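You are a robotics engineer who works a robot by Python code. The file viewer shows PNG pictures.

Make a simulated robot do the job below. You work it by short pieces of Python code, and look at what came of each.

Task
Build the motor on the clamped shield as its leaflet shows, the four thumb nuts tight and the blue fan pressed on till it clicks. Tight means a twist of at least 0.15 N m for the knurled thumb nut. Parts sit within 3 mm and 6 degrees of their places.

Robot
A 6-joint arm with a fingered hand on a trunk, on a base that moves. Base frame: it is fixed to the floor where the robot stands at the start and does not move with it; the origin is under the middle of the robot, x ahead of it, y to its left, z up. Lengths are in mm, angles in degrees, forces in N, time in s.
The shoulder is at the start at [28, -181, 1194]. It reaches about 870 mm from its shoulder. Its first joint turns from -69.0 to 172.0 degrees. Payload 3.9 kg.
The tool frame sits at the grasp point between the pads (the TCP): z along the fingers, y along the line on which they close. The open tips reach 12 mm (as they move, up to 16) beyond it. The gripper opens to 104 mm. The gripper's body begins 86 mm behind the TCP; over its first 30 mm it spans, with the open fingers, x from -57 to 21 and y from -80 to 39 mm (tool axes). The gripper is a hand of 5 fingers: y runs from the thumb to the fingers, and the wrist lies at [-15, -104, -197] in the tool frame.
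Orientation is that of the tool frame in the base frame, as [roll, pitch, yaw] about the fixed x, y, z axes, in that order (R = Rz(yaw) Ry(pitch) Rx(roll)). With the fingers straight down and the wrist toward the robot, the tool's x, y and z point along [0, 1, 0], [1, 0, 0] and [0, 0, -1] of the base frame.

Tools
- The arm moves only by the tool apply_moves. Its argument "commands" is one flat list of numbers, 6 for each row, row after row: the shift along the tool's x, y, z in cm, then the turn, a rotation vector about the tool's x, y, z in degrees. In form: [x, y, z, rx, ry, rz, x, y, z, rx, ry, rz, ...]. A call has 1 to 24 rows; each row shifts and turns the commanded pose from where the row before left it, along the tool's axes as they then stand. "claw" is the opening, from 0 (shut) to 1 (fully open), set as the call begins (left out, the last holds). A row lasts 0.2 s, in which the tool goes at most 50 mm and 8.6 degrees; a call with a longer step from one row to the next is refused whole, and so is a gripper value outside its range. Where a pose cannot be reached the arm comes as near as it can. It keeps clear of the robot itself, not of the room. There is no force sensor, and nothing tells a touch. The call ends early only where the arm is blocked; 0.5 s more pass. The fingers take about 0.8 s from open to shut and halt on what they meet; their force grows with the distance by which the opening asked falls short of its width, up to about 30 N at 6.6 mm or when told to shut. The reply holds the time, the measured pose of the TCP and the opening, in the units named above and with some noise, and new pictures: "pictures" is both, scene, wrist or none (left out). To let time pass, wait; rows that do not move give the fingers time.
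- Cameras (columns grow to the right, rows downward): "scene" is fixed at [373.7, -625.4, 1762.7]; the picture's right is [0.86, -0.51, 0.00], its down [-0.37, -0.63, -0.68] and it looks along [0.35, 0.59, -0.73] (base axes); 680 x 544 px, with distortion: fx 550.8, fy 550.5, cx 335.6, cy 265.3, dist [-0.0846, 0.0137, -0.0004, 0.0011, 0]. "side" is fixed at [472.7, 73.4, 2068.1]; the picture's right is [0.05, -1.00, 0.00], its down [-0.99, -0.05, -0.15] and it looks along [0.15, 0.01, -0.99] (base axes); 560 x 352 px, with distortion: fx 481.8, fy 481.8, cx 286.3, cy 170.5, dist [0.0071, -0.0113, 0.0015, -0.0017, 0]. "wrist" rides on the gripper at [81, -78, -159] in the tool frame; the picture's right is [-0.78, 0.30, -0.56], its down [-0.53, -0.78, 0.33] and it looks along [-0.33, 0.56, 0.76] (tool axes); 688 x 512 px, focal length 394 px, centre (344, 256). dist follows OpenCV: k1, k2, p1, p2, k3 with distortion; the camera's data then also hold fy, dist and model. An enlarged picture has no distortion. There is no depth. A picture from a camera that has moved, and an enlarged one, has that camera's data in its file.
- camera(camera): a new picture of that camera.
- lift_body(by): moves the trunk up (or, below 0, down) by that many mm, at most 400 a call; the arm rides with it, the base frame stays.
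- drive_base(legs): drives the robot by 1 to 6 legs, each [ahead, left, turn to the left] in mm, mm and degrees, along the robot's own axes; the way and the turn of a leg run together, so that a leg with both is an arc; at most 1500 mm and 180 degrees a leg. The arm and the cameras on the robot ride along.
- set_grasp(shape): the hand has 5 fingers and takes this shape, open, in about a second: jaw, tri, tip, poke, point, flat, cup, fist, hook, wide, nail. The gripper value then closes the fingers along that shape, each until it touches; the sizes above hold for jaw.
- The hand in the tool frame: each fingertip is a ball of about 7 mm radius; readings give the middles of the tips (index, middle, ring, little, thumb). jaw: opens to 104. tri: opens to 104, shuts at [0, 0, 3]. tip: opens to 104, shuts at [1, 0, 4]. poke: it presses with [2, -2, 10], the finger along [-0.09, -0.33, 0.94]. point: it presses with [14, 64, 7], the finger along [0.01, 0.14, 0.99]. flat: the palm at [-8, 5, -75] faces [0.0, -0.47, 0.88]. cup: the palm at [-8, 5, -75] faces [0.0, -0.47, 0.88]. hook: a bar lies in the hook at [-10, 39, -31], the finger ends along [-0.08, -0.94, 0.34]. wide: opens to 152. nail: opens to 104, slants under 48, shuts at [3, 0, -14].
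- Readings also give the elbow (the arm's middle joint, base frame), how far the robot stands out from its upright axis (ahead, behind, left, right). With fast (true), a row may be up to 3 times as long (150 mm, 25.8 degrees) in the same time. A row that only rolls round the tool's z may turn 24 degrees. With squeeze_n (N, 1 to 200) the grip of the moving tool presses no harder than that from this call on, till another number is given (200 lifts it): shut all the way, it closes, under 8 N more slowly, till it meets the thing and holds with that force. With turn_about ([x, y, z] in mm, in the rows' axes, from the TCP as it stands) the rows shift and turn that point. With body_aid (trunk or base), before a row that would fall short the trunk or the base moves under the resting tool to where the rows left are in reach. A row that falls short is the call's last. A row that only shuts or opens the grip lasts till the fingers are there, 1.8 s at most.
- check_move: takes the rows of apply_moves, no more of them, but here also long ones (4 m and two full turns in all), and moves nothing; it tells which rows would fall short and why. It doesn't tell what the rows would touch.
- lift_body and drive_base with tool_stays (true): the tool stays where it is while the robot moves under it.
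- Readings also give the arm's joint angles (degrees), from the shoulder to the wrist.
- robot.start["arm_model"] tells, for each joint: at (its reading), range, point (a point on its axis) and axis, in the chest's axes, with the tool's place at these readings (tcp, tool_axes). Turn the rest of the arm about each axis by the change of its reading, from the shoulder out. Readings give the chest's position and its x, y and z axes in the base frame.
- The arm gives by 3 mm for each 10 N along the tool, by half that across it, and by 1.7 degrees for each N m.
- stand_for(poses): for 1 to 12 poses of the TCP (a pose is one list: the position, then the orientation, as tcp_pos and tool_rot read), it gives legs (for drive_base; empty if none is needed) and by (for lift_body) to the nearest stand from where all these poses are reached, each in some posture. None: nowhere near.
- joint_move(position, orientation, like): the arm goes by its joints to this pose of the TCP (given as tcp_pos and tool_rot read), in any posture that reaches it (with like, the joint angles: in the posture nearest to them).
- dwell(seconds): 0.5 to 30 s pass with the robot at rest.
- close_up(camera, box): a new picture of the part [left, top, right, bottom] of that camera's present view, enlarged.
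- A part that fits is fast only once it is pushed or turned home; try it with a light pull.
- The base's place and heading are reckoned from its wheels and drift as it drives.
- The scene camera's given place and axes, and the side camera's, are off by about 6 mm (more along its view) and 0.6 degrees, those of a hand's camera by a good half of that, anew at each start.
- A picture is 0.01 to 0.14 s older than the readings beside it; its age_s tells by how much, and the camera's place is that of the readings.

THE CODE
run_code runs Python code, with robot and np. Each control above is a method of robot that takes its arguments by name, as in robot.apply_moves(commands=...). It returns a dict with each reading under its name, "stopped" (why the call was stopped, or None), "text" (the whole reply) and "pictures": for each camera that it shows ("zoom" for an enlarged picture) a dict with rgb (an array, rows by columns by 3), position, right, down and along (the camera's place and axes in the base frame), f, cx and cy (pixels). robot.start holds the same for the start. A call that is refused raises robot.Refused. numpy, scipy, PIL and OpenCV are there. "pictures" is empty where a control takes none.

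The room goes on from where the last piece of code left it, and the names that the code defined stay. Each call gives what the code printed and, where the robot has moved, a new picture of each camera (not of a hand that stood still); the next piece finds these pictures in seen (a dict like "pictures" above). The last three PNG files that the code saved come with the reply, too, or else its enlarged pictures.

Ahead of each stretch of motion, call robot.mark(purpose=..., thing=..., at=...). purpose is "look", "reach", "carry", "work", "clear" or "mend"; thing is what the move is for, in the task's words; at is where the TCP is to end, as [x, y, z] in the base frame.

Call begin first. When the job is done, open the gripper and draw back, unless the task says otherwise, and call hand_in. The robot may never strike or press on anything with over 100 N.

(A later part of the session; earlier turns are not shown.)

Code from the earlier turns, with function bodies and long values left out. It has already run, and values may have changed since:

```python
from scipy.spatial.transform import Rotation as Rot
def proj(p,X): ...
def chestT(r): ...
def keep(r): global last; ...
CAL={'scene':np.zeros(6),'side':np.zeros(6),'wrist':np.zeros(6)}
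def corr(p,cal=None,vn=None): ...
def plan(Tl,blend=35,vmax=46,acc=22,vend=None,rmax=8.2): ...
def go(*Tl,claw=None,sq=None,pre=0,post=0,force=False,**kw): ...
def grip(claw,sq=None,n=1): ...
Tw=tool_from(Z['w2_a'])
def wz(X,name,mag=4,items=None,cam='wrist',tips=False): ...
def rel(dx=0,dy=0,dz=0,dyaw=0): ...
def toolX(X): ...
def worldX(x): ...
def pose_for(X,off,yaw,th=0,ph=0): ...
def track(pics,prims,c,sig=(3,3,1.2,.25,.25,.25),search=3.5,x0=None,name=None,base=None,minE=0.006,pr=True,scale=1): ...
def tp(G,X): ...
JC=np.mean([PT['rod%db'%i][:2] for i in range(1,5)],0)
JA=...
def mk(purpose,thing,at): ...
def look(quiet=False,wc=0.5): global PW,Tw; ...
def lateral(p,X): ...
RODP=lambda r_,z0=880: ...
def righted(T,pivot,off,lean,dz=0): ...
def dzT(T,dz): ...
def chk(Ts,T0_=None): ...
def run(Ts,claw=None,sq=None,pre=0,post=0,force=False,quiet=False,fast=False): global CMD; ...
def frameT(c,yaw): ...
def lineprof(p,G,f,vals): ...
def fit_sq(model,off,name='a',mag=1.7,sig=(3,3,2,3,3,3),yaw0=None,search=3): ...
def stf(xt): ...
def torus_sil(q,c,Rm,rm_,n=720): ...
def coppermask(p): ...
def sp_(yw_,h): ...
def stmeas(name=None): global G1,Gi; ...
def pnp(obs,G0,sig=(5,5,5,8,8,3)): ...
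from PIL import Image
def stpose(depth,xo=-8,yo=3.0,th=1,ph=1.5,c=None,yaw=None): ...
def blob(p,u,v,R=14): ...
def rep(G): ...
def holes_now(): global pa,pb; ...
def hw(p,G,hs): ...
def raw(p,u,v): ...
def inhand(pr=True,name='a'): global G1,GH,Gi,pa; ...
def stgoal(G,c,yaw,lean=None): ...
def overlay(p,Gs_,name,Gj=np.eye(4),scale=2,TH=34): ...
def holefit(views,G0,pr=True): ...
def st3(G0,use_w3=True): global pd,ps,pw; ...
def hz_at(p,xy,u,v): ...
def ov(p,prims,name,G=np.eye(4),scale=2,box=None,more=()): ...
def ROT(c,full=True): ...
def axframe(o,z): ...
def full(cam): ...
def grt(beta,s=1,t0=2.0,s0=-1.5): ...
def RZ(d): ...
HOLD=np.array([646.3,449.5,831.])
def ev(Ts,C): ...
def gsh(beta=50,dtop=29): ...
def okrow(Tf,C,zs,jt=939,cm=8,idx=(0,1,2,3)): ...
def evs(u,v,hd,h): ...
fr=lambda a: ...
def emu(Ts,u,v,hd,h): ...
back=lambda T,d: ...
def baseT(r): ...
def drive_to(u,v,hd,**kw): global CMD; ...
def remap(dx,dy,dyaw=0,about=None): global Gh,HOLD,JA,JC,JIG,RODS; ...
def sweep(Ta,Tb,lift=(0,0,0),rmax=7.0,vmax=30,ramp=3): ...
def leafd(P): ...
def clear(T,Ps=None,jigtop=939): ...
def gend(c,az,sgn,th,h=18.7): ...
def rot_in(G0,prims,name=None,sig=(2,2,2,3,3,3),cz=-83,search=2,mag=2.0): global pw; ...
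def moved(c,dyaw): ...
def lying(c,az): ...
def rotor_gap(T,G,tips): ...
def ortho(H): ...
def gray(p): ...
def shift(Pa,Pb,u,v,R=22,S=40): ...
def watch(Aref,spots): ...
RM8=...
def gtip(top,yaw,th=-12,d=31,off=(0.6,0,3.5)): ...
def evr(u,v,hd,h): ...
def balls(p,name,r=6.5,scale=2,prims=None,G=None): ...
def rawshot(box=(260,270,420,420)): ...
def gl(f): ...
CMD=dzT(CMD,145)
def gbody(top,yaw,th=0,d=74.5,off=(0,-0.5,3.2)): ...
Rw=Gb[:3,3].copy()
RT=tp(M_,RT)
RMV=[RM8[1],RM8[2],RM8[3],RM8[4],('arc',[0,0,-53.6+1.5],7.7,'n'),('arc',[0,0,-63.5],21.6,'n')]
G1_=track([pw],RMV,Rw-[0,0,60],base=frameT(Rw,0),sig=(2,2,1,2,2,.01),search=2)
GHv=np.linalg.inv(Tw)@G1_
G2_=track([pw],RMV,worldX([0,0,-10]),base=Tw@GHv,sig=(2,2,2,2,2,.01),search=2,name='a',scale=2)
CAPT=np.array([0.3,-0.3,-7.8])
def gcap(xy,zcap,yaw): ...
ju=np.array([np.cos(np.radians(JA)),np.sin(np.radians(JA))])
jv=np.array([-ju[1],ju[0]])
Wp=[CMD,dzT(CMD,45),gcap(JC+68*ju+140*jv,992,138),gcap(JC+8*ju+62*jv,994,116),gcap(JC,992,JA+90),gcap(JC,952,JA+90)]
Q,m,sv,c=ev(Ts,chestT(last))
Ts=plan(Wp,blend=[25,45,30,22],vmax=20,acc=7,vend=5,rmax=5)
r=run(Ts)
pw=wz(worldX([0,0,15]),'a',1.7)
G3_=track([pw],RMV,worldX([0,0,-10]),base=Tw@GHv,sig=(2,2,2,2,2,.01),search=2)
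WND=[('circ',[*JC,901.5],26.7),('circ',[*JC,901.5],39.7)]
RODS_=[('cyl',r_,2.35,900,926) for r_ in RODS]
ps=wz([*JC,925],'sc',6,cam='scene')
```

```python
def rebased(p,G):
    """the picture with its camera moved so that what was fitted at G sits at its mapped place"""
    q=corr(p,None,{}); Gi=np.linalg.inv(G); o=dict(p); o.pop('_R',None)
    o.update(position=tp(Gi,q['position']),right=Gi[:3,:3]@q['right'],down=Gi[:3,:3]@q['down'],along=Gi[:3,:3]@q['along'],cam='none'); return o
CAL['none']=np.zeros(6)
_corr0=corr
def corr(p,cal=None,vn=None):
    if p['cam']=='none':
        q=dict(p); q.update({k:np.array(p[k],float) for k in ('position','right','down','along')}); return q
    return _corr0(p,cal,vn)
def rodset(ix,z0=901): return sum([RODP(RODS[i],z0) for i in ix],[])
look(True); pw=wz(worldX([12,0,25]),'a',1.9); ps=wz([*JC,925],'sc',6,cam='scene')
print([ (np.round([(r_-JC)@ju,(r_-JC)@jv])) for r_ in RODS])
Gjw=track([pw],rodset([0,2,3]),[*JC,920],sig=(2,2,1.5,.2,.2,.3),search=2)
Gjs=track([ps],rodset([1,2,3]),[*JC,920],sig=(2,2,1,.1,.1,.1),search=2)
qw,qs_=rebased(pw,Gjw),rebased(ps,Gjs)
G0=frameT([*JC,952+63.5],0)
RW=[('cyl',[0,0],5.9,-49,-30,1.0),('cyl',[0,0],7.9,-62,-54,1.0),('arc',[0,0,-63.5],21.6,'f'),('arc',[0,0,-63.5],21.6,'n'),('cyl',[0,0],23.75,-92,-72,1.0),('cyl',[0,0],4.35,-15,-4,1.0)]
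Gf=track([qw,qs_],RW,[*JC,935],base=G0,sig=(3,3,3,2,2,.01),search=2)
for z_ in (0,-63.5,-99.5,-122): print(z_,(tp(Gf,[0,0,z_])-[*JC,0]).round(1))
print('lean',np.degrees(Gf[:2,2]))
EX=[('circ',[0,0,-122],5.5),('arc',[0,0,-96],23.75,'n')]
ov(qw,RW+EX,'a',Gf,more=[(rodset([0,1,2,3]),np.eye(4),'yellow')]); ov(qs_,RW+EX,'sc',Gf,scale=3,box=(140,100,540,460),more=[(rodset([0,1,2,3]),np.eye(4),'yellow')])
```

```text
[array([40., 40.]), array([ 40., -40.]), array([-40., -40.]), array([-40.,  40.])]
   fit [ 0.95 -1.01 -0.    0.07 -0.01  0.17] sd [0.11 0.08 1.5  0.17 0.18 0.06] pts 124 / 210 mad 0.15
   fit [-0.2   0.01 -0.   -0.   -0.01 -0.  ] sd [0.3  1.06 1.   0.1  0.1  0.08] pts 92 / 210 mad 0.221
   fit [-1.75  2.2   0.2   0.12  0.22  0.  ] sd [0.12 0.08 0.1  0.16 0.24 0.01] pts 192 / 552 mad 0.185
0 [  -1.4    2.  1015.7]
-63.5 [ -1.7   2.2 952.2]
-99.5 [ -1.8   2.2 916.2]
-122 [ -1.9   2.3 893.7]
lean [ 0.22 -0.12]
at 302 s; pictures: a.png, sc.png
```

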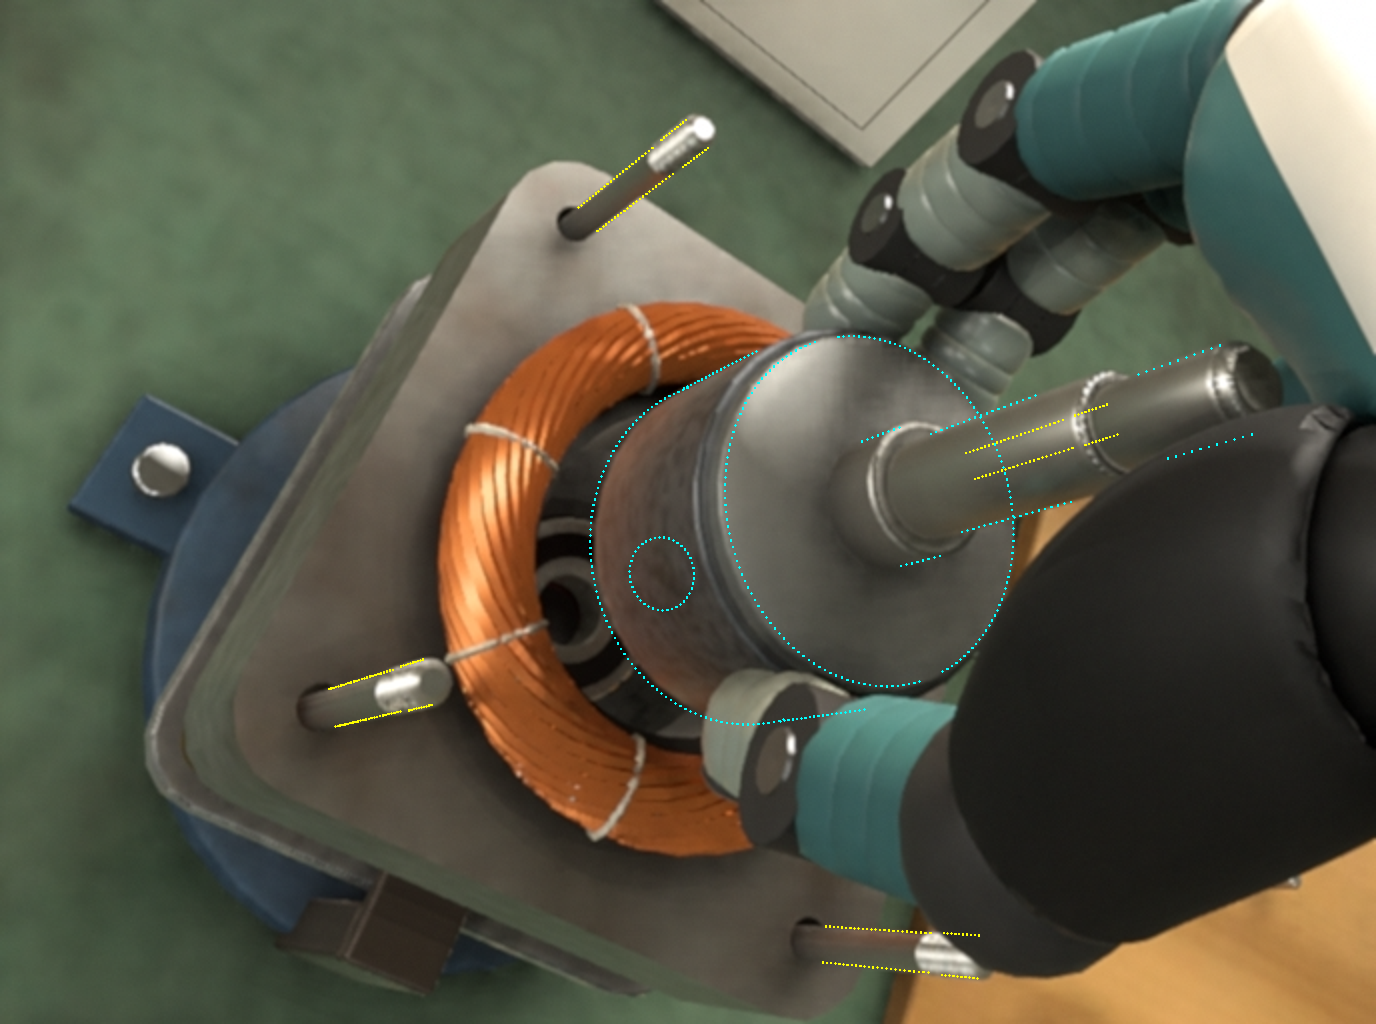

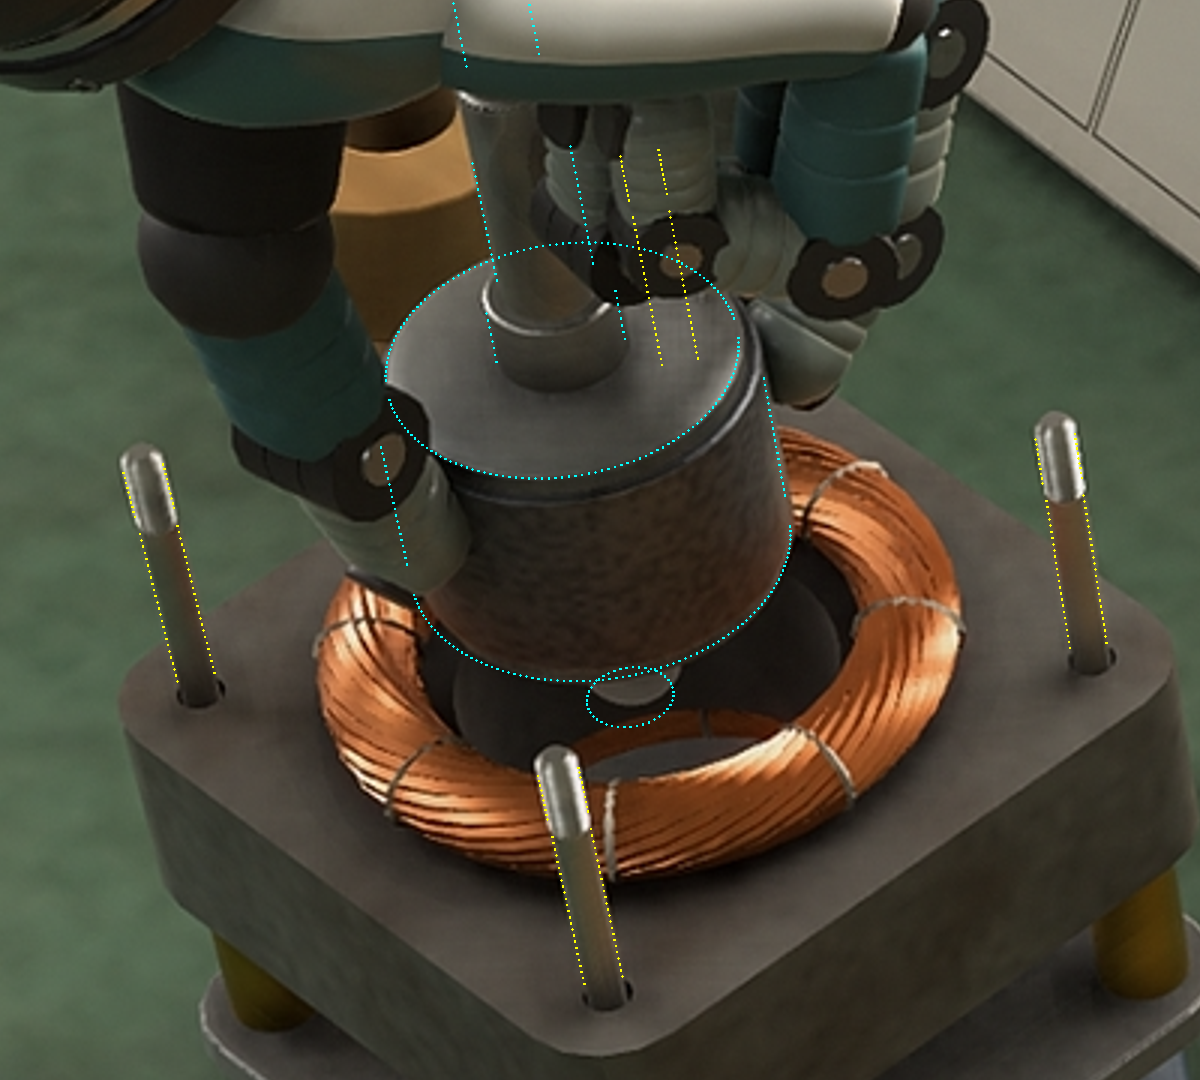

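```python
def latfit(q,prims,G0,c,search=1.0):
    G=track([q],prims,c,base=G0,sig=(1.5,1.5,1.5,2,2,.01),search=search,pr=True); l=lateral(q,np.array([*JC,920.]))
    return G,l
PSc=[('cyl',[0,0],5.9,-47,-24,1.0),('cyl',[0,0],7.9,-62,-54,1.0),('cyl',[0,0],23.75,-94,-71,1.0),('arc',[0,0,-63.5],21.6,'n'),('arc',[0,0,-118.5],5.6,'n'),('arc',[0,0,-96],23.75,'n')]
PWr=[('cyl',[0,0],5.9,-49,-30,1.0),('cyl',[0,0],7.9,-62,-54,1.0),('cyl',[0,0],23.75,-92,-72,1.0),('cyl',[0,0],4.35,-15,-4,1.0),('arc',[0,0,-63.5],21.6,'n'),('arc',[0,0,-63.5],21.6,'f')]
A=[];b0=[];b1=[]
for q,pr_,nm in ((qw,PWr,'a'),(qs_,PSc,'sc')):
    G_,l=latfit(q,pr_,Gf,[*JC,935]); A.append(l[:2]); b0.append((tp(G_,[0,0,-99.5])-[*JC,0])@l); b1.append(np.degrees(G_[:3,2]@l)); print(nm,l,b0[-1],b1[-1])
    if nm=='sc': ov(q,pr_,nm,G_,scale=5,box=(250,110,430,360))
print('body bottom off',np.linalg.solve(A,b0),'lean',np.linalg.solve(A,b1))
```

```text
fit [-0.55  0.26  0.83 -0.88 -1.3   0.  ] sd [0.37 0.19 0.41 0.24 0.43 0.01] pts 158 / 276 mad 0.115
a [-0.52 -0.85  0.  ] -0.8750992688238345 -0.07701632051332268
   fit [ 0.6  -0.07 -0.03  0.13 -0.77 -0.  ] sd [0.31 1.04 1.01 0.28 0.19 0.01] pts 120 / 296 mad 0.188
sc [ 0.96 -0.27  0.  ] -1.531802993724235 -0.45402112767082464
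body bottom off [-1.11  1.7 ] lean [-0.38  0.32]
at 302 s; pictures: sc.png
```

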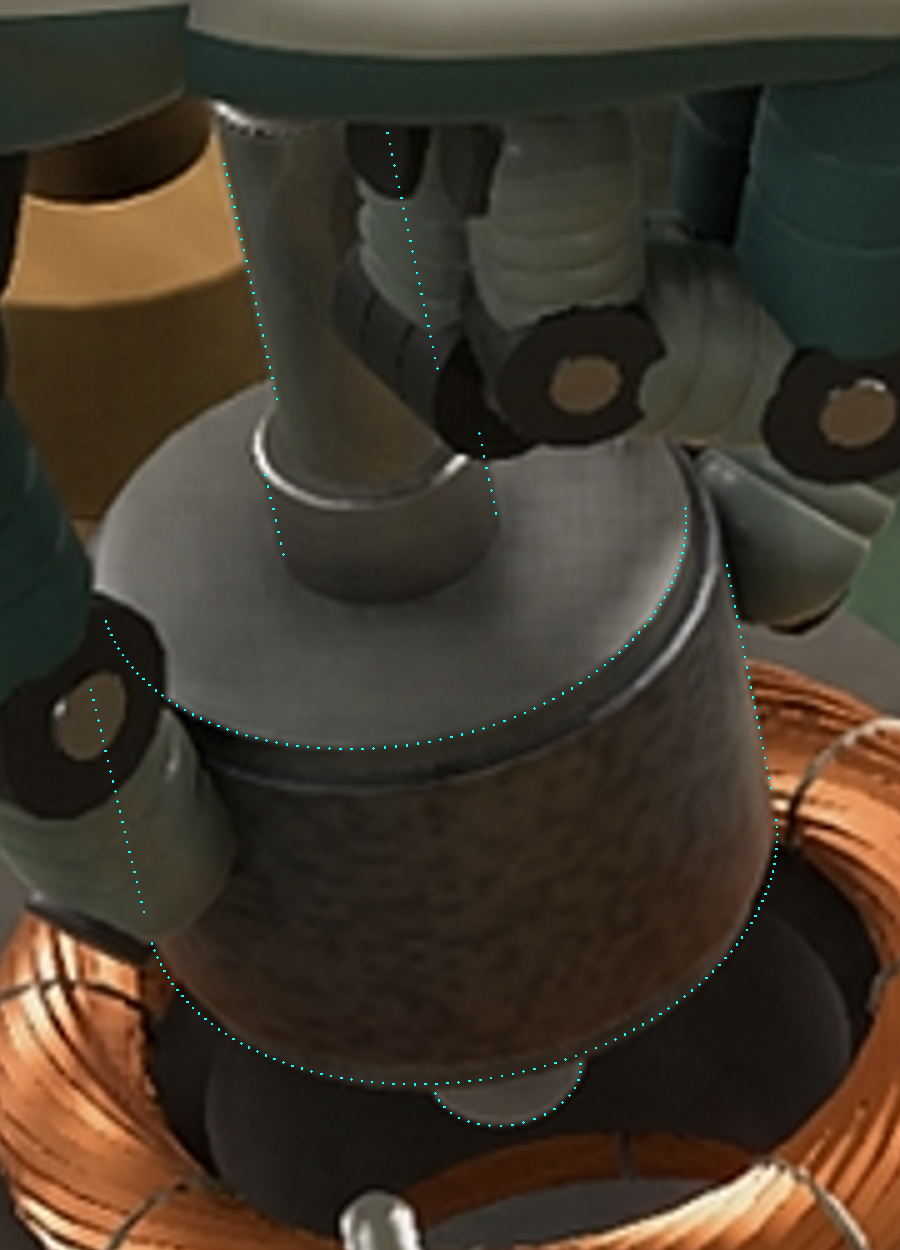

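```python
T1=righted(CMD,tp(Gf,[0,0,-99.5]),[-1.1,1.6],np.radians([-0.3,0.25]),-4)
Te=dzT(T1,-21)
r=run([T1]+plan([T1,Te],vmax=7,acc=4,vend=3)); print(r['fingertips'])
def rotor_meas(zcap,pws=PWr,pss=PSc[:2]+[('cyl',[0,0],23.75,-80,-69,1.0),PSc[3]]):
    global qw,qs_,pw,ps
    look(); pw=wz(worldX([12,0,10]),'a',1.9); ps=wz([*JC,920],'sc',6,cam='scene')
    Gjw=track([pw],rodset([0,2,3]),[*JC,920],sig=(2,2,1.5,.2,.2,.3),search=2,pr=False); Gjs=track([ps],rodset([1,2,3]),[*JC,920],sig=(2,2,1,.1,.1,.1),search=2,pr=False)
    qw,qs_=rebased(pw,Gjw),rebased(ps,Gjs); G0=frameT([*JC,zcap+63.5],0); A=[];b0=[];b1=[]
    for q,pr_,nm in ((qw,pws,'a'),(qs_,pss,'sc')):
        G_,l=latfit(q,pr_,G0,[*JC,zcap]); A.append(l[:2]); b0.append((tp(G_,[0,0,-63.5])-[*JC,0])@l); b1.append(np.degrees(G_[:3,2]@l))
        ov(q,pr_,nm,G_,scale=3 if nm=='sc' else 2,box=(140,100,540,460) if nm=='sc' else None)
    print('cap off',np.linalg.solve(A,b0),'lean',np.linalg.solve(A,b1),b0,b1)
rotor_meas(927)
```

```text
t 303.9 n 6 pos [610.2, 250.9, 920.2] rot [-179.4, -0.2, 106.6] w 34.4 dev [-0.9 -0.3  1. ] m 23 sv 63
[[9.7, 26.6, 4.5], [-7.8, 26.3, 4.2], [-25.1, -3.6, -64.8], [-36.5, -5.2, -71.2], [0.7, -27.5, 3.2]]
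   read-cmd [-0.9 -0.1  0.8] rot [-0.2   0.34  0.04]
   fit [-0.71  0.63  1.51 -0.39 -0.82 -0.  ] sd [0.28 0.16 0.46 0.27 0.47 0.01] pts 139 / 276 mad 0.133
   fit [ 0.3   0.12  0.25 -0.56  0.14 -0.  ] sd [0.35 1.07 1.06 1.48 0.58 0.01] pts 81 / 164 mad 0.122
cap off [0.28 0.04] lean [-0.04 -0.09] [np.float64(-0.1776673400938746), np.float64(0.26039287407142964)] [np.float64(0.09363143522067605), np.float64(-0.013405544021268184)]
at 304 s; pictures: scene, wrist, side, a.png, sc.png
```

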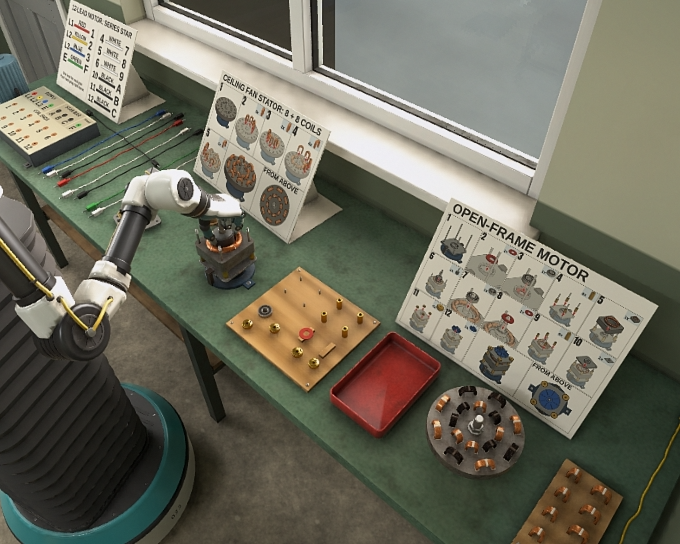

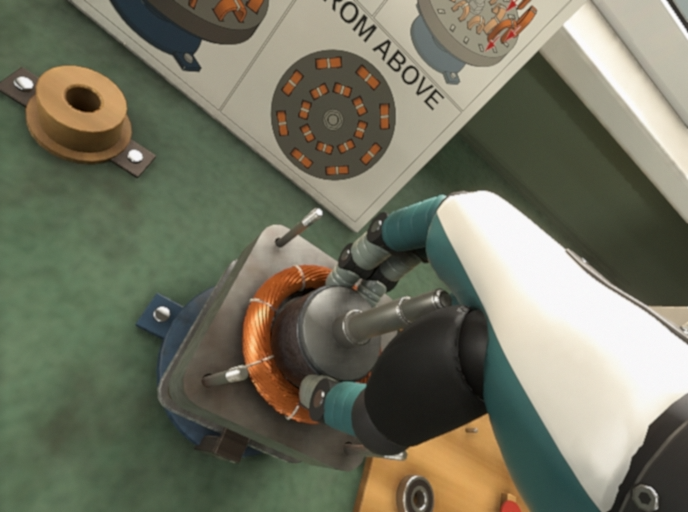

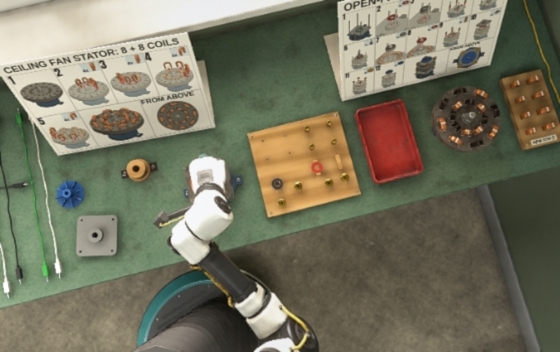

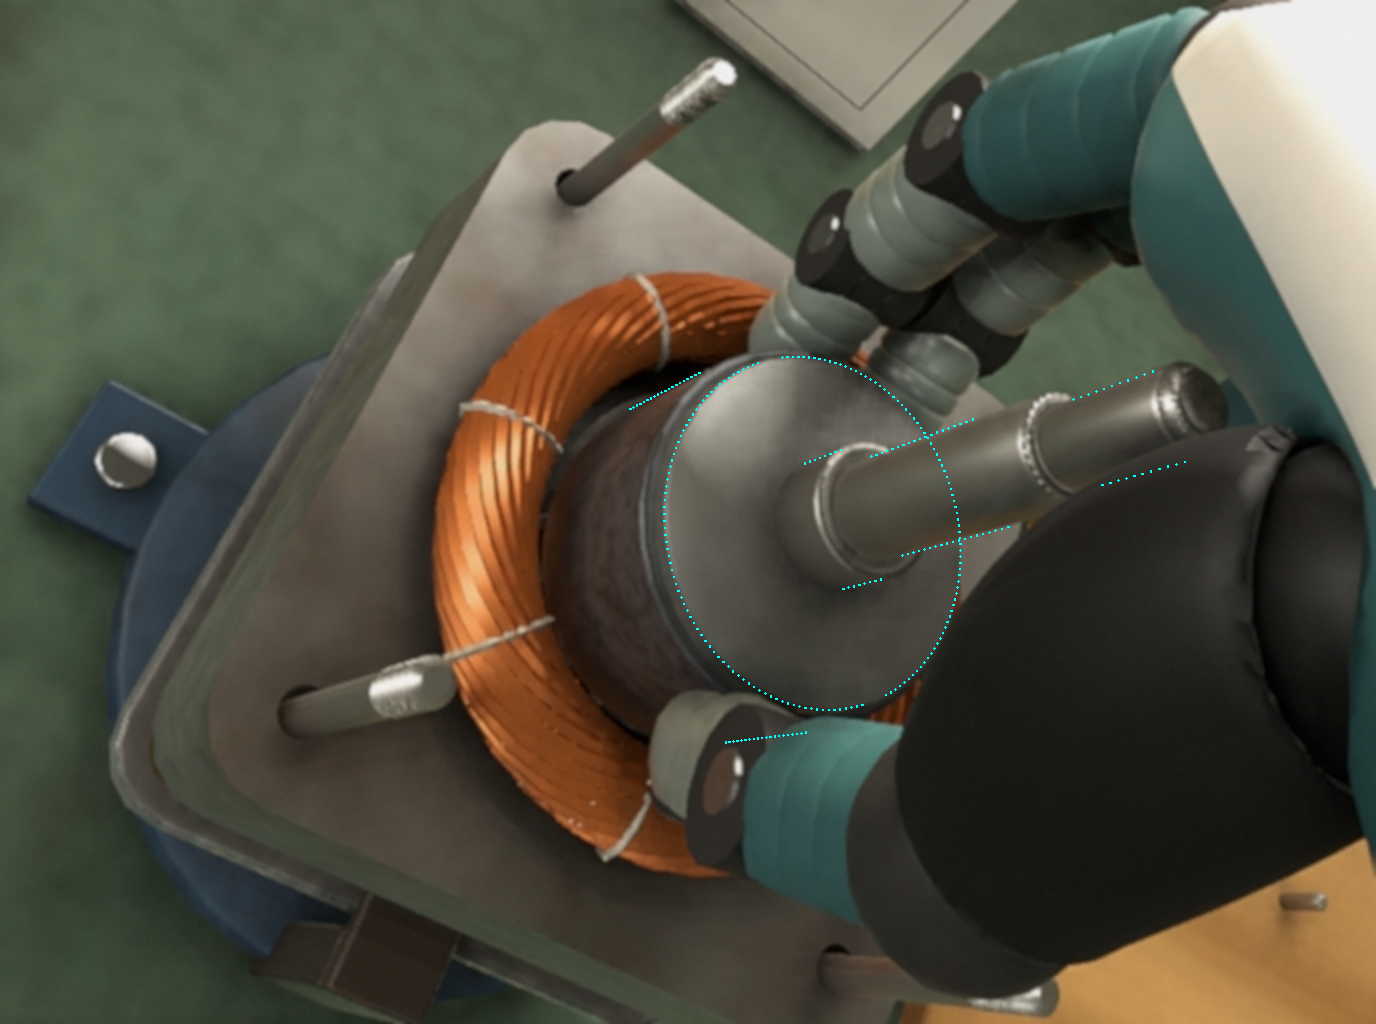

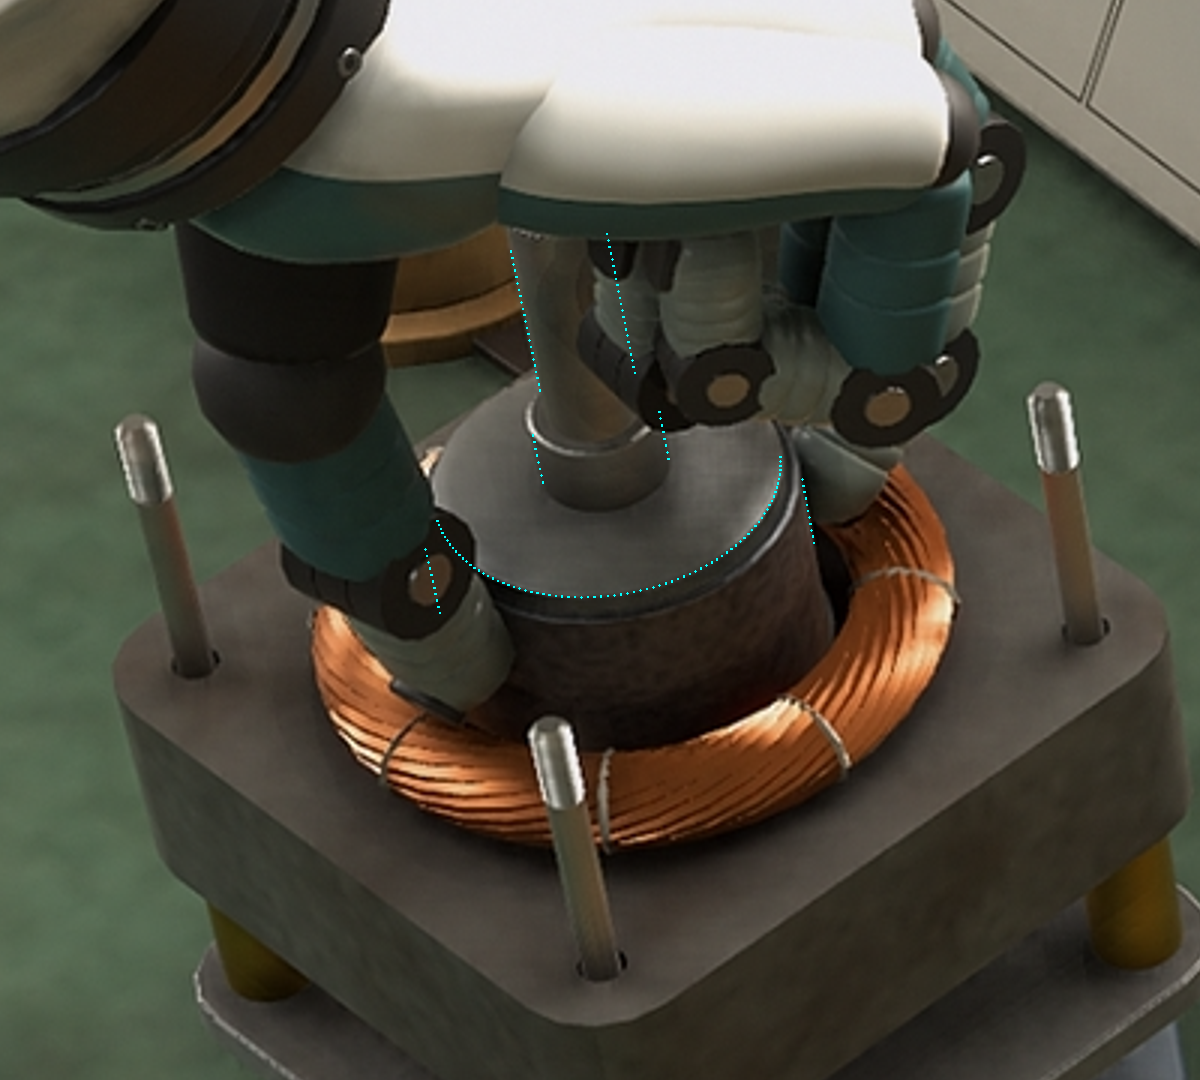

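```python
r=run([rel(0,0,-1.5),rel(0,0,-3)]); print(r['fingertips'])
Aref=rawshot((300,270,470,397))
for sq in (8,6,4.5,3):
    r=run([],claw=0,sq=sq,pre=3); A_=rawshot((300,270,470,397)); sh=shift(Aref,A_,230,235,R=40,S=70); print(sq,sh,[r['fingertips'][i] for i in (0,1,4)])
    if abs(sh[0])>25 or sh[2]<0.5: break
Image.fromarray(np.hstack([np.array(Aref['rgb']),np.array(A_['rgb'])])).save('d.png')
ps=wz([*JC,920],'sc',6,cam='scene')
```

```text
t 304.5 n 2 pos [610.4, 251.0, 919.9] rot [-179.9, -0.3, 106.7] w 34.3 dev [-0.7 -0.2  3.7] m 26 sv 71
[[9.7, 26.6, 4.5], [-7.8, 26.3, 4.2], [-25.1, -3.6, -64.8], [-36.5, -5.2, -71.2], [1.0, -28.3, 3.4]]
t 305.4 n 3 pos [610.1, 251.1, 920.0] rot [-180.0, -0.4, 106.8] w 39.6 dev [-1.  -0.1  3.8] m 27 sv 72
8 (-1, 7, 0.98) [[9.7, 26.6, 4.5], [-9.0, 26.5, 4.4], [1.3, -29.3, 3.3]]
t 306.1 n 3 pos [610.1, 251.0, 919.9] rot [-179.9, -0.3, 106.7] w 40.5 dev [-1.  -0.2  3.7] m 27 sv 72
6 (0, 7, 0.99) [[9.7, 26.6, 4.5], [-9.0, 26.5, 4.4], [1.3, -29.3, 3.3]]
t 306.8 n 3 pos [609.8, 250.9, 919.8] rot [-179.9, -0.4, 106.7] w 42.0 dev [-1.3 -0.3  3.6] m 27 sv 72
4.5 (0, 3, 0.98) [[9.2, 28.4, 4.0], [-9.4, 26.1, 3.5], [1.3, -29.3, 3.3]]
t 307.7 n 3 pos [610.0, 250.8, 920.1] rot [-179.9, -0.3, 106.7] w 41.2 dev [-1.1 -0.4  3.9] m 27 sv 72
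3 (-7, 3, 0.97) [[9.4, 27.0, 4.2], [-9.0, 26.9, 3.9], [-0.1, -29.9, 3.3]]
at 308 s; pictures: scene, wrist, side, d.png, sc.png
```

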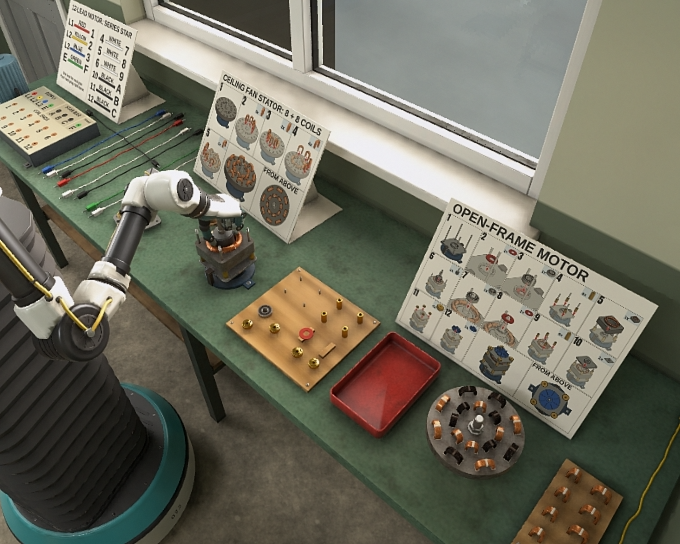

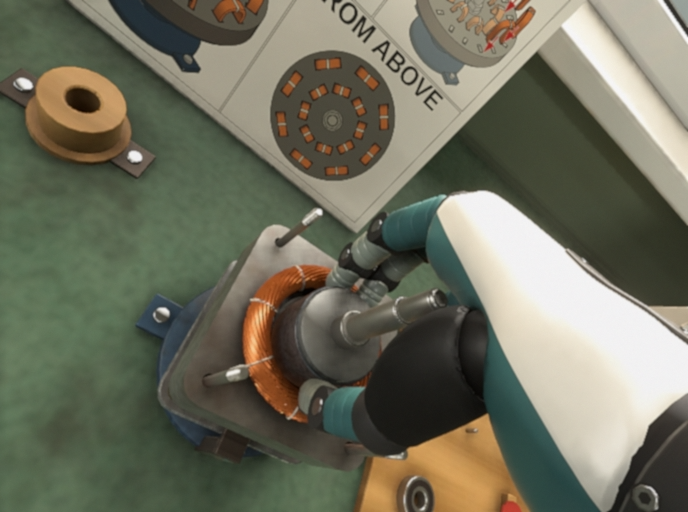

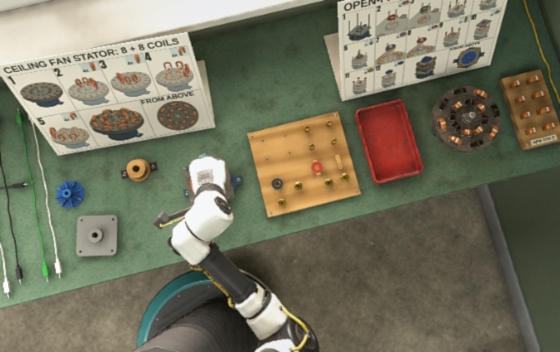

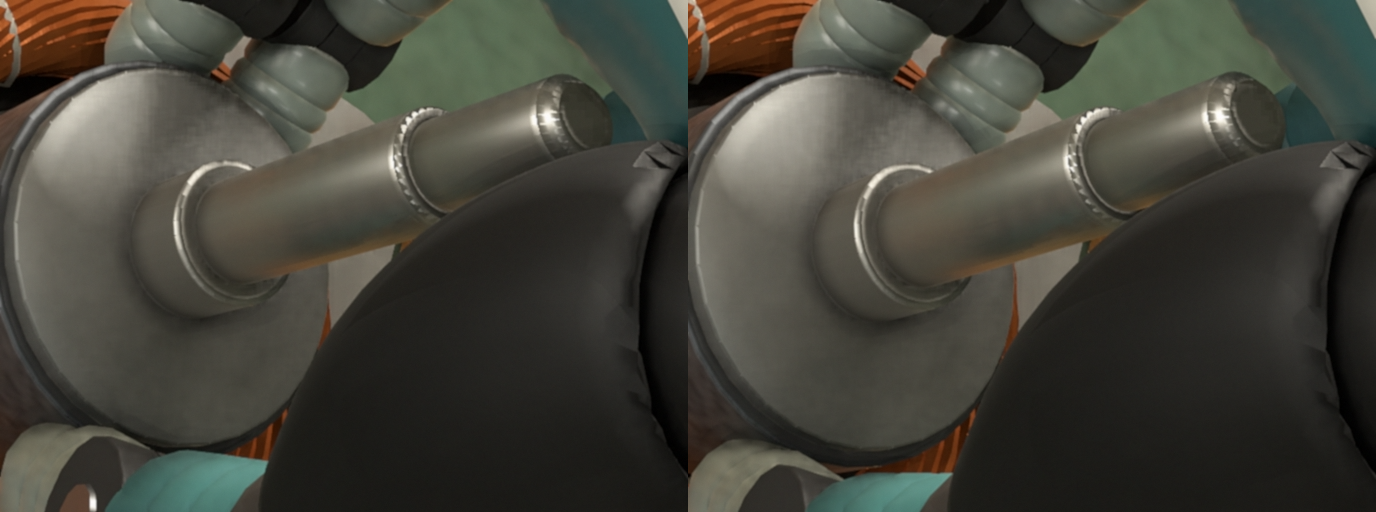

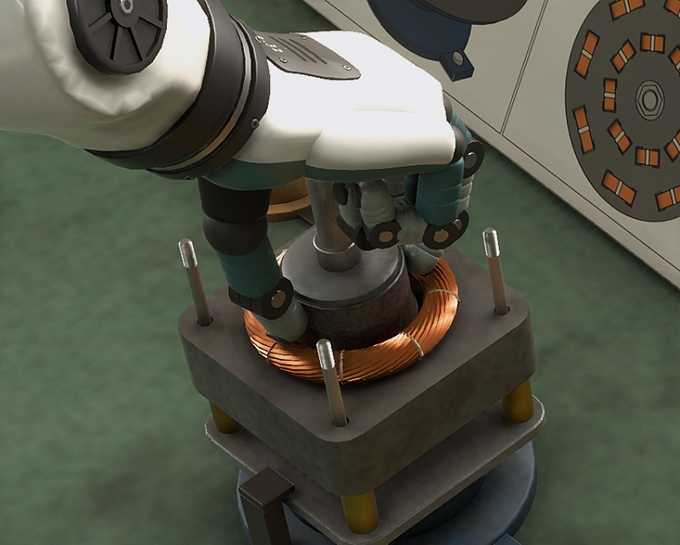

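```python
r=run([rel(0,0,2),rel(0,0,4.2)],post=2); A_=rawshot((300,270,470,397)); sh=shift(Aref,A_,230,235,R=40,S=70); print(sh,[r['fingertips'][i] for i in (0,1,4)])
Image.fromarray(np.hstack([np.array(Aref['rgb']),np.array(A_['rgb'])])).save('d.png')
ps=wz([*JC,920],'sc',6,cam='scene')
```

```text
t 309.0 n 4 pos [611.6, 250.5, 920.2] rot [-179.5, -0.2, 106.5] w 27.5 dev [ 0.5 -0.7 -0.2] m 26 sv 71
(35, -27, 0.31) [[8.2, 20.3, 4.4], [-8.7, 20.4, 4.0], [-0.3, -21.8, 3.2]]
at 310 s; pictures: scene, wrist, side, d.png, sc.png
```

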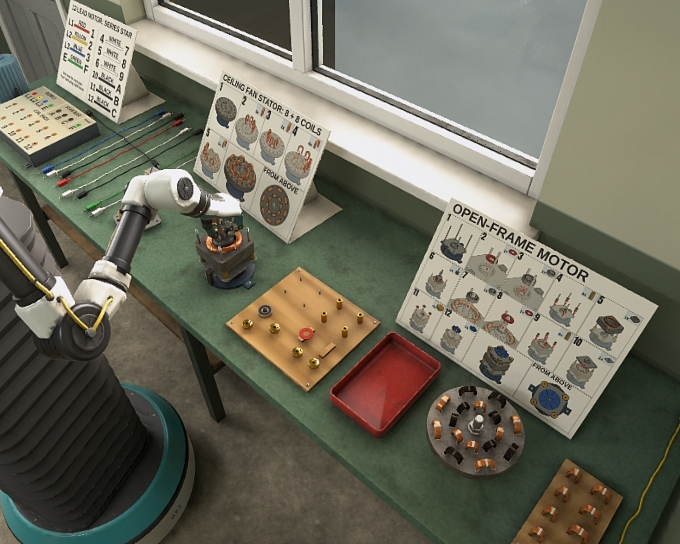

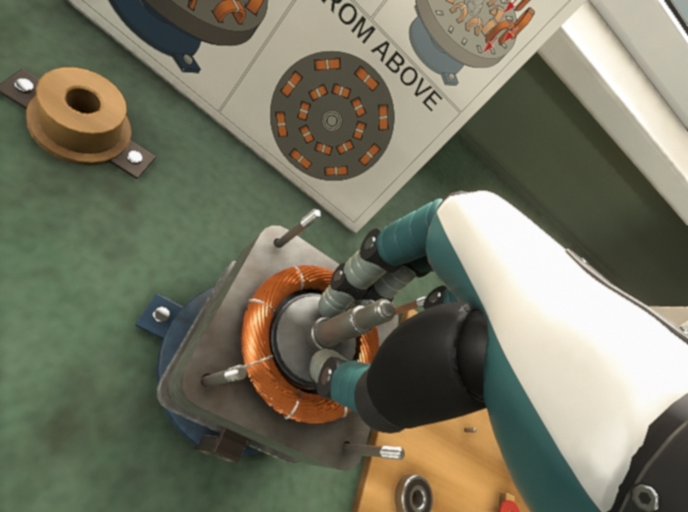

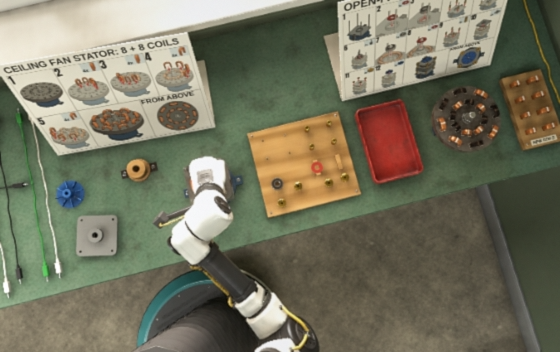

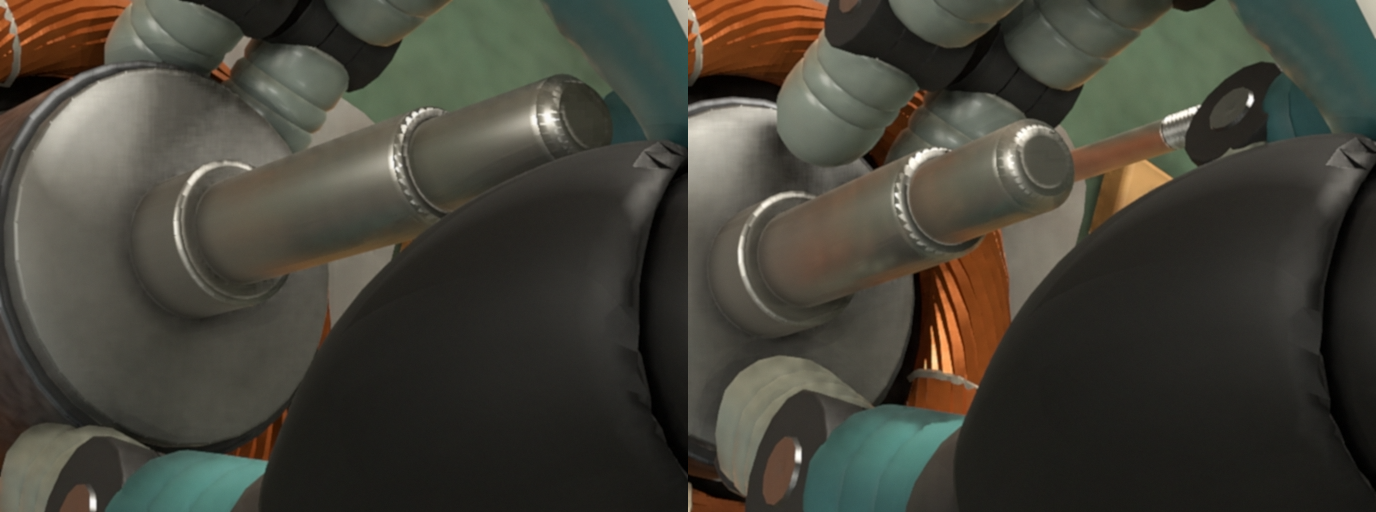

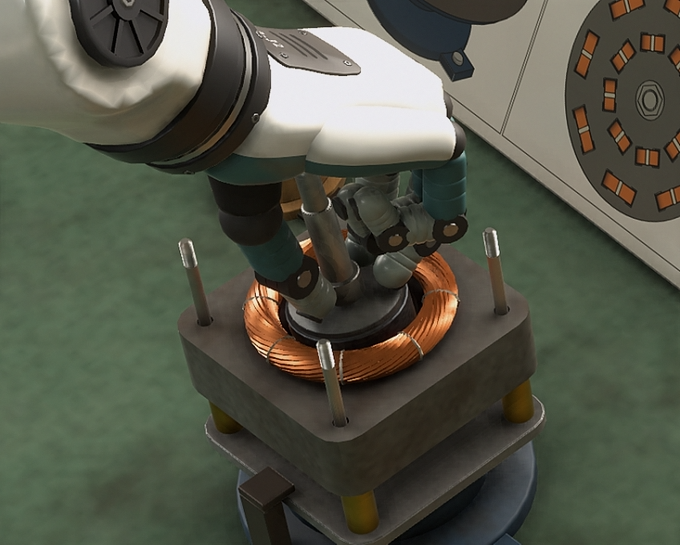

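```python
def jigviews(c=(12,0,10),mag=1.9,zs=920,iw=(0,2,3),is_=(1,2,3)):
    global qw,qs_,pw,ps
    look(True); pw=wz(worldX(c) if len(c)==3 else [*JC,c[0]],'a',mag); ps=wz([*JC,zs],'sc',6,cam='scene')
    Gjw=track([pw],rodset(iw),[*JC,920],sig=(2,2,.5,.2,.2,.3),search=2,pr=False); Gjs=track([ps],rodset(is_),[*JC,920],sig=(1,1,.3,.1,.1,.1),search=2,pr=False)
    qw,qs_=rebased(pw,Gjw),rebased(ps,Gjs); print('jig by wrist',(tp(Gjw,[*JC,920])-[*JC,920]).round(1))
jigviews(c=(930,),mag=2.2)
PR=[('cyl',[0,0],5.9,-45,-22,1.0),('cyl',[0,0],4.35,-15,-4,1.0),('arc',[0,0,-63.5],21.6,'n'),('arc',[0,0,-18.7],5.8,'n')]
best=[]
for zt in (961,964,967,970,973):
    G_=track([qw,qs_],PR,[*JC,zt-50],base=frameT([*JC,zt],0),sig=(1,1,2,1,1,.01),search=0); print(zt,(G_[:3,3]-[*JC,0]).round(1))
ov(qw,PR,'a',frameT([*JC,964],0)); ov(qs_,PR,'sc',frameT([*JC,964],0),scale=4,box=(200,100,480,380))
```

```text
jig by wrist [-0.1 -0.3 -0. ]
   fit [-0.48  0.33  0.41  1.13  0.84 -0.  ] sd [0.11 0.11 0.24 0.32 0.29 0.01] pts 62 / 338 mad 0.232
961 [  0.3  -0.7 961.4]
   fit [-0.82  0.09  0.32 -0.37  1.31  0.  ] sd [0.11 0.12 0.18 0.34 0.28 0.01] pts 64 / 338 mad 0.278
964 [  0.3   0.4 964.3]
   fit [-0.06  1.77  0.26  1.07 -0.23 -0.  ] sd [0.1  0.08 0.23 0.34 0.24 0.01] pts 100 / 338 mad 0.165
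967 [ -0.3   0.8 967.2]
   fit [-0.2   0.42 -0.35  0.28 -0.18 -0.  ] sd [0.1  0.15 0.21 0.36 0.3  0.01] pts 61 / 338 mad 0.297
970 [ -0.4   0.2 969.6]
   fit [-0.27 -0.15 -0.28 -0.3   0.22 -0.  ] sd [0.14 0.19 0.29 0.41 0.34 0.01] pts 45 / 338 mad 0.294
973 [ -0.1   0.1 972.7]
at 310 s; pictures: a.png, sc.png
```

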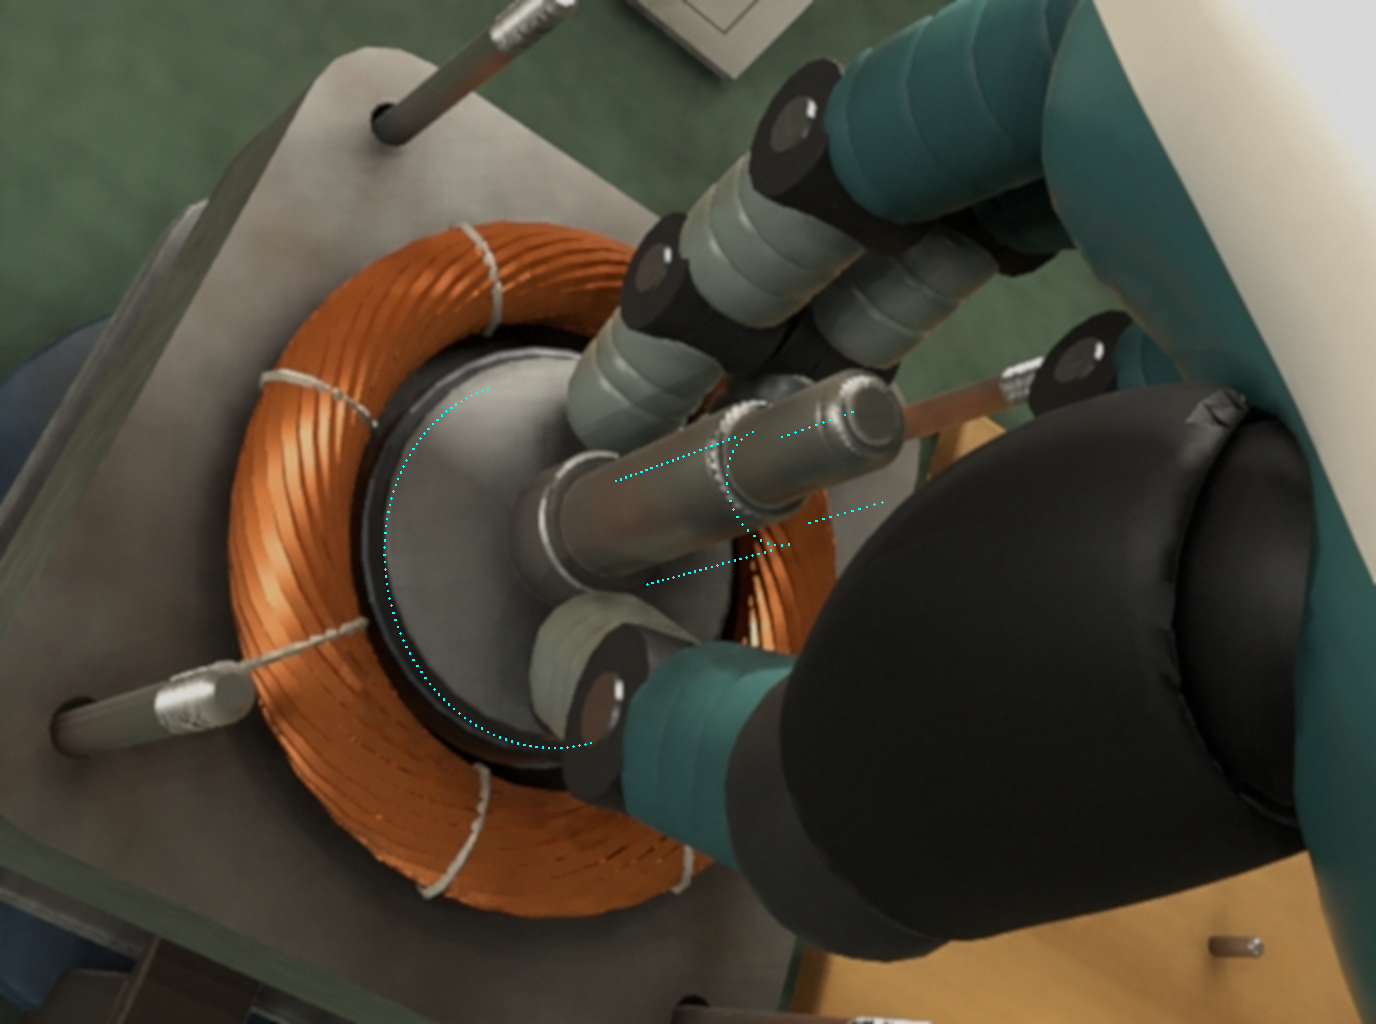

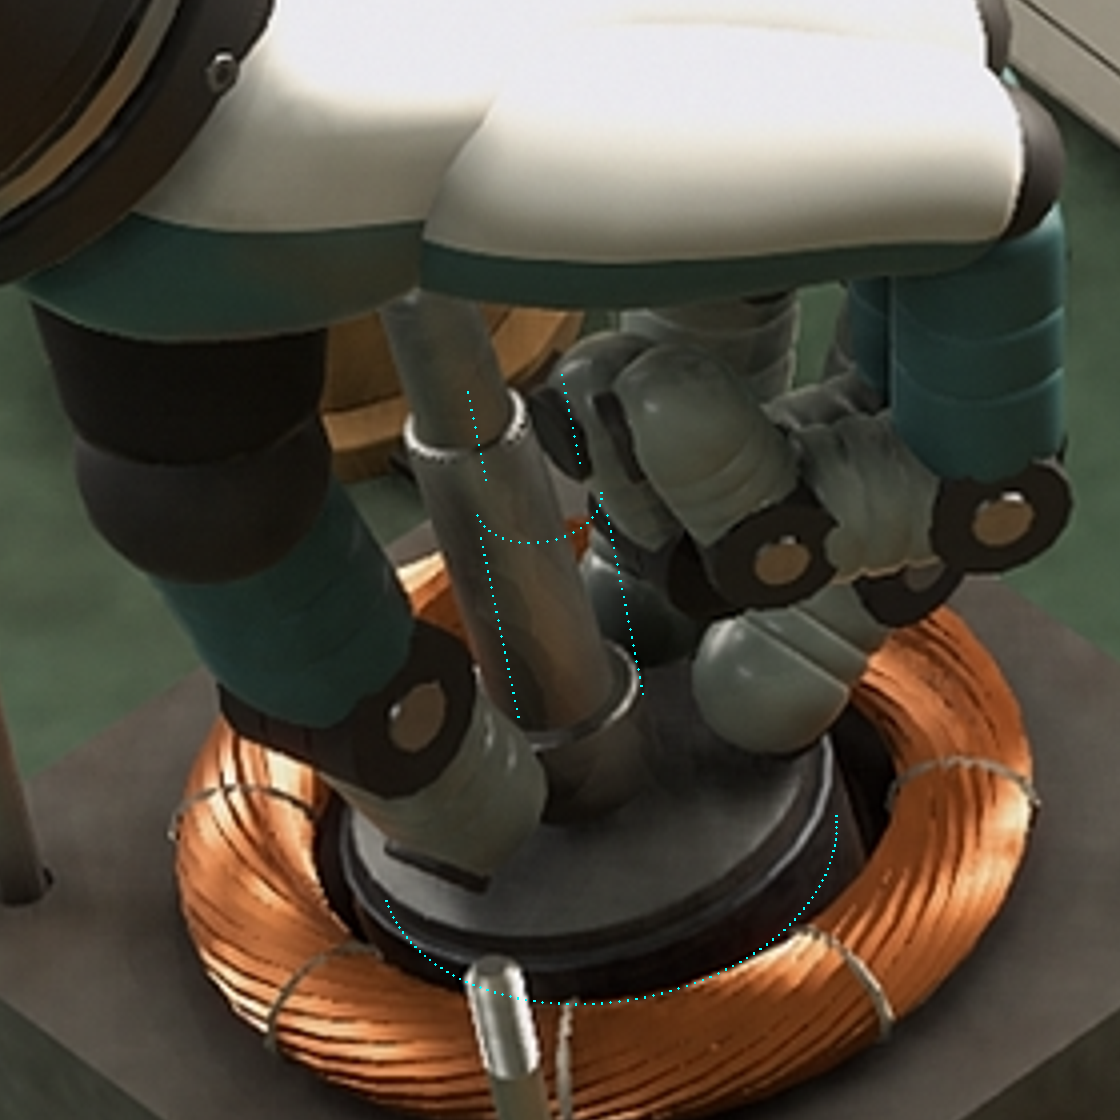

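```python
def leaned(zc,lx,ly,off=(0,0)):
    a=np.array([np.radians(lx),np.radians(ly),1]); a/=np.linalg.norm(a); R=Rot.from_rotvec(np.cross([0,0,1],a)).as_matrix(); G=np.eye(4); G[:3,:3]=R; G[:3,3]=np.array([JC[0]+off[0],JC[1]+off[1],zc])+63.5*a; return G
from scipy.optimize import least_squares
# hand-picked centres: (picture, pixel, place on the axis)
obs_=[(qw,(872/2,418/2),0),(qw,(765/2,460/2),-18.7),(qw,(597/2,524/2),-52.5),(qs_,(200+465/4,100+420/4),-18.7),(qs_,(200+568/4,100+690/4),-52.5)]
f=lambda x:np.concatenate([proj(corr(q),tp(leaned(x[0],x[1],x[2],x[3:5]),[0,0,z_]))-np.array(uv) for q,uv,z_ in obs_])
so=least_squares(f,[908,0,0,0,0]); print(so.x.round(2),so.fun.round(1))
G0=leaned(so.x[0],so.x[1],so.x[2],so.x[3:5])
PR=[('cyl',[0,0],5.9,-45,-22,1.0),('cyl',[0,0],4.35,-15,-4,1.0),('arc',[0,0,-63.5],21.6,'n'),('arc',[0,0,-18.7],5.8,'n'),('arc',[0,0,-52.5],7.8,'n')]
Gr=track([qw,qs_],PR,tp(G0,[0,0,-45]),base=G0,sig=(1,1,1,1,1,.01),search=0)
for z_ in (0,-63.5,-66,-96,-118.5): print(z_,(tp(Gr,[0,0,z_])-[*JC,0]).round(1))
print('lean',np.degrees(Gr[:2,2]),'in tool: top',toolX(Gr[:3,3]).round(1))
ov(qw,PR,'a',Gr); ov(qs_,PR,'sc',Gr,scale=4,box=(200,100,480,380))
```

```text
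[907.33  -3.68   3.24  -0.82   2.89] [ 0.9 -0.4 -2.   0.1  2.8 -1.7  0.8  2.1 -3.9  1.2]
   fit [-0.08 -0.32  0.14 -0.66  0.15 -0.  ] sd [0.06 0.05 0.12 0.15 0.17 0.01] pts 240 / 394 mad 0.121
0 [ -4.9   6.7 970.7]
-63.5 [ -1.    2.4 907.5]
-66 [ -0.8   2.2 905. ]
-96 [  1.    0.2 875.1]
-118.5 [  2.4  -1.4 852.7]
lean [-3.52  3.89] in tool: top [ 10.5  -4.1 -50.1]
at 310 s; pictures: a.png, sc.png
```

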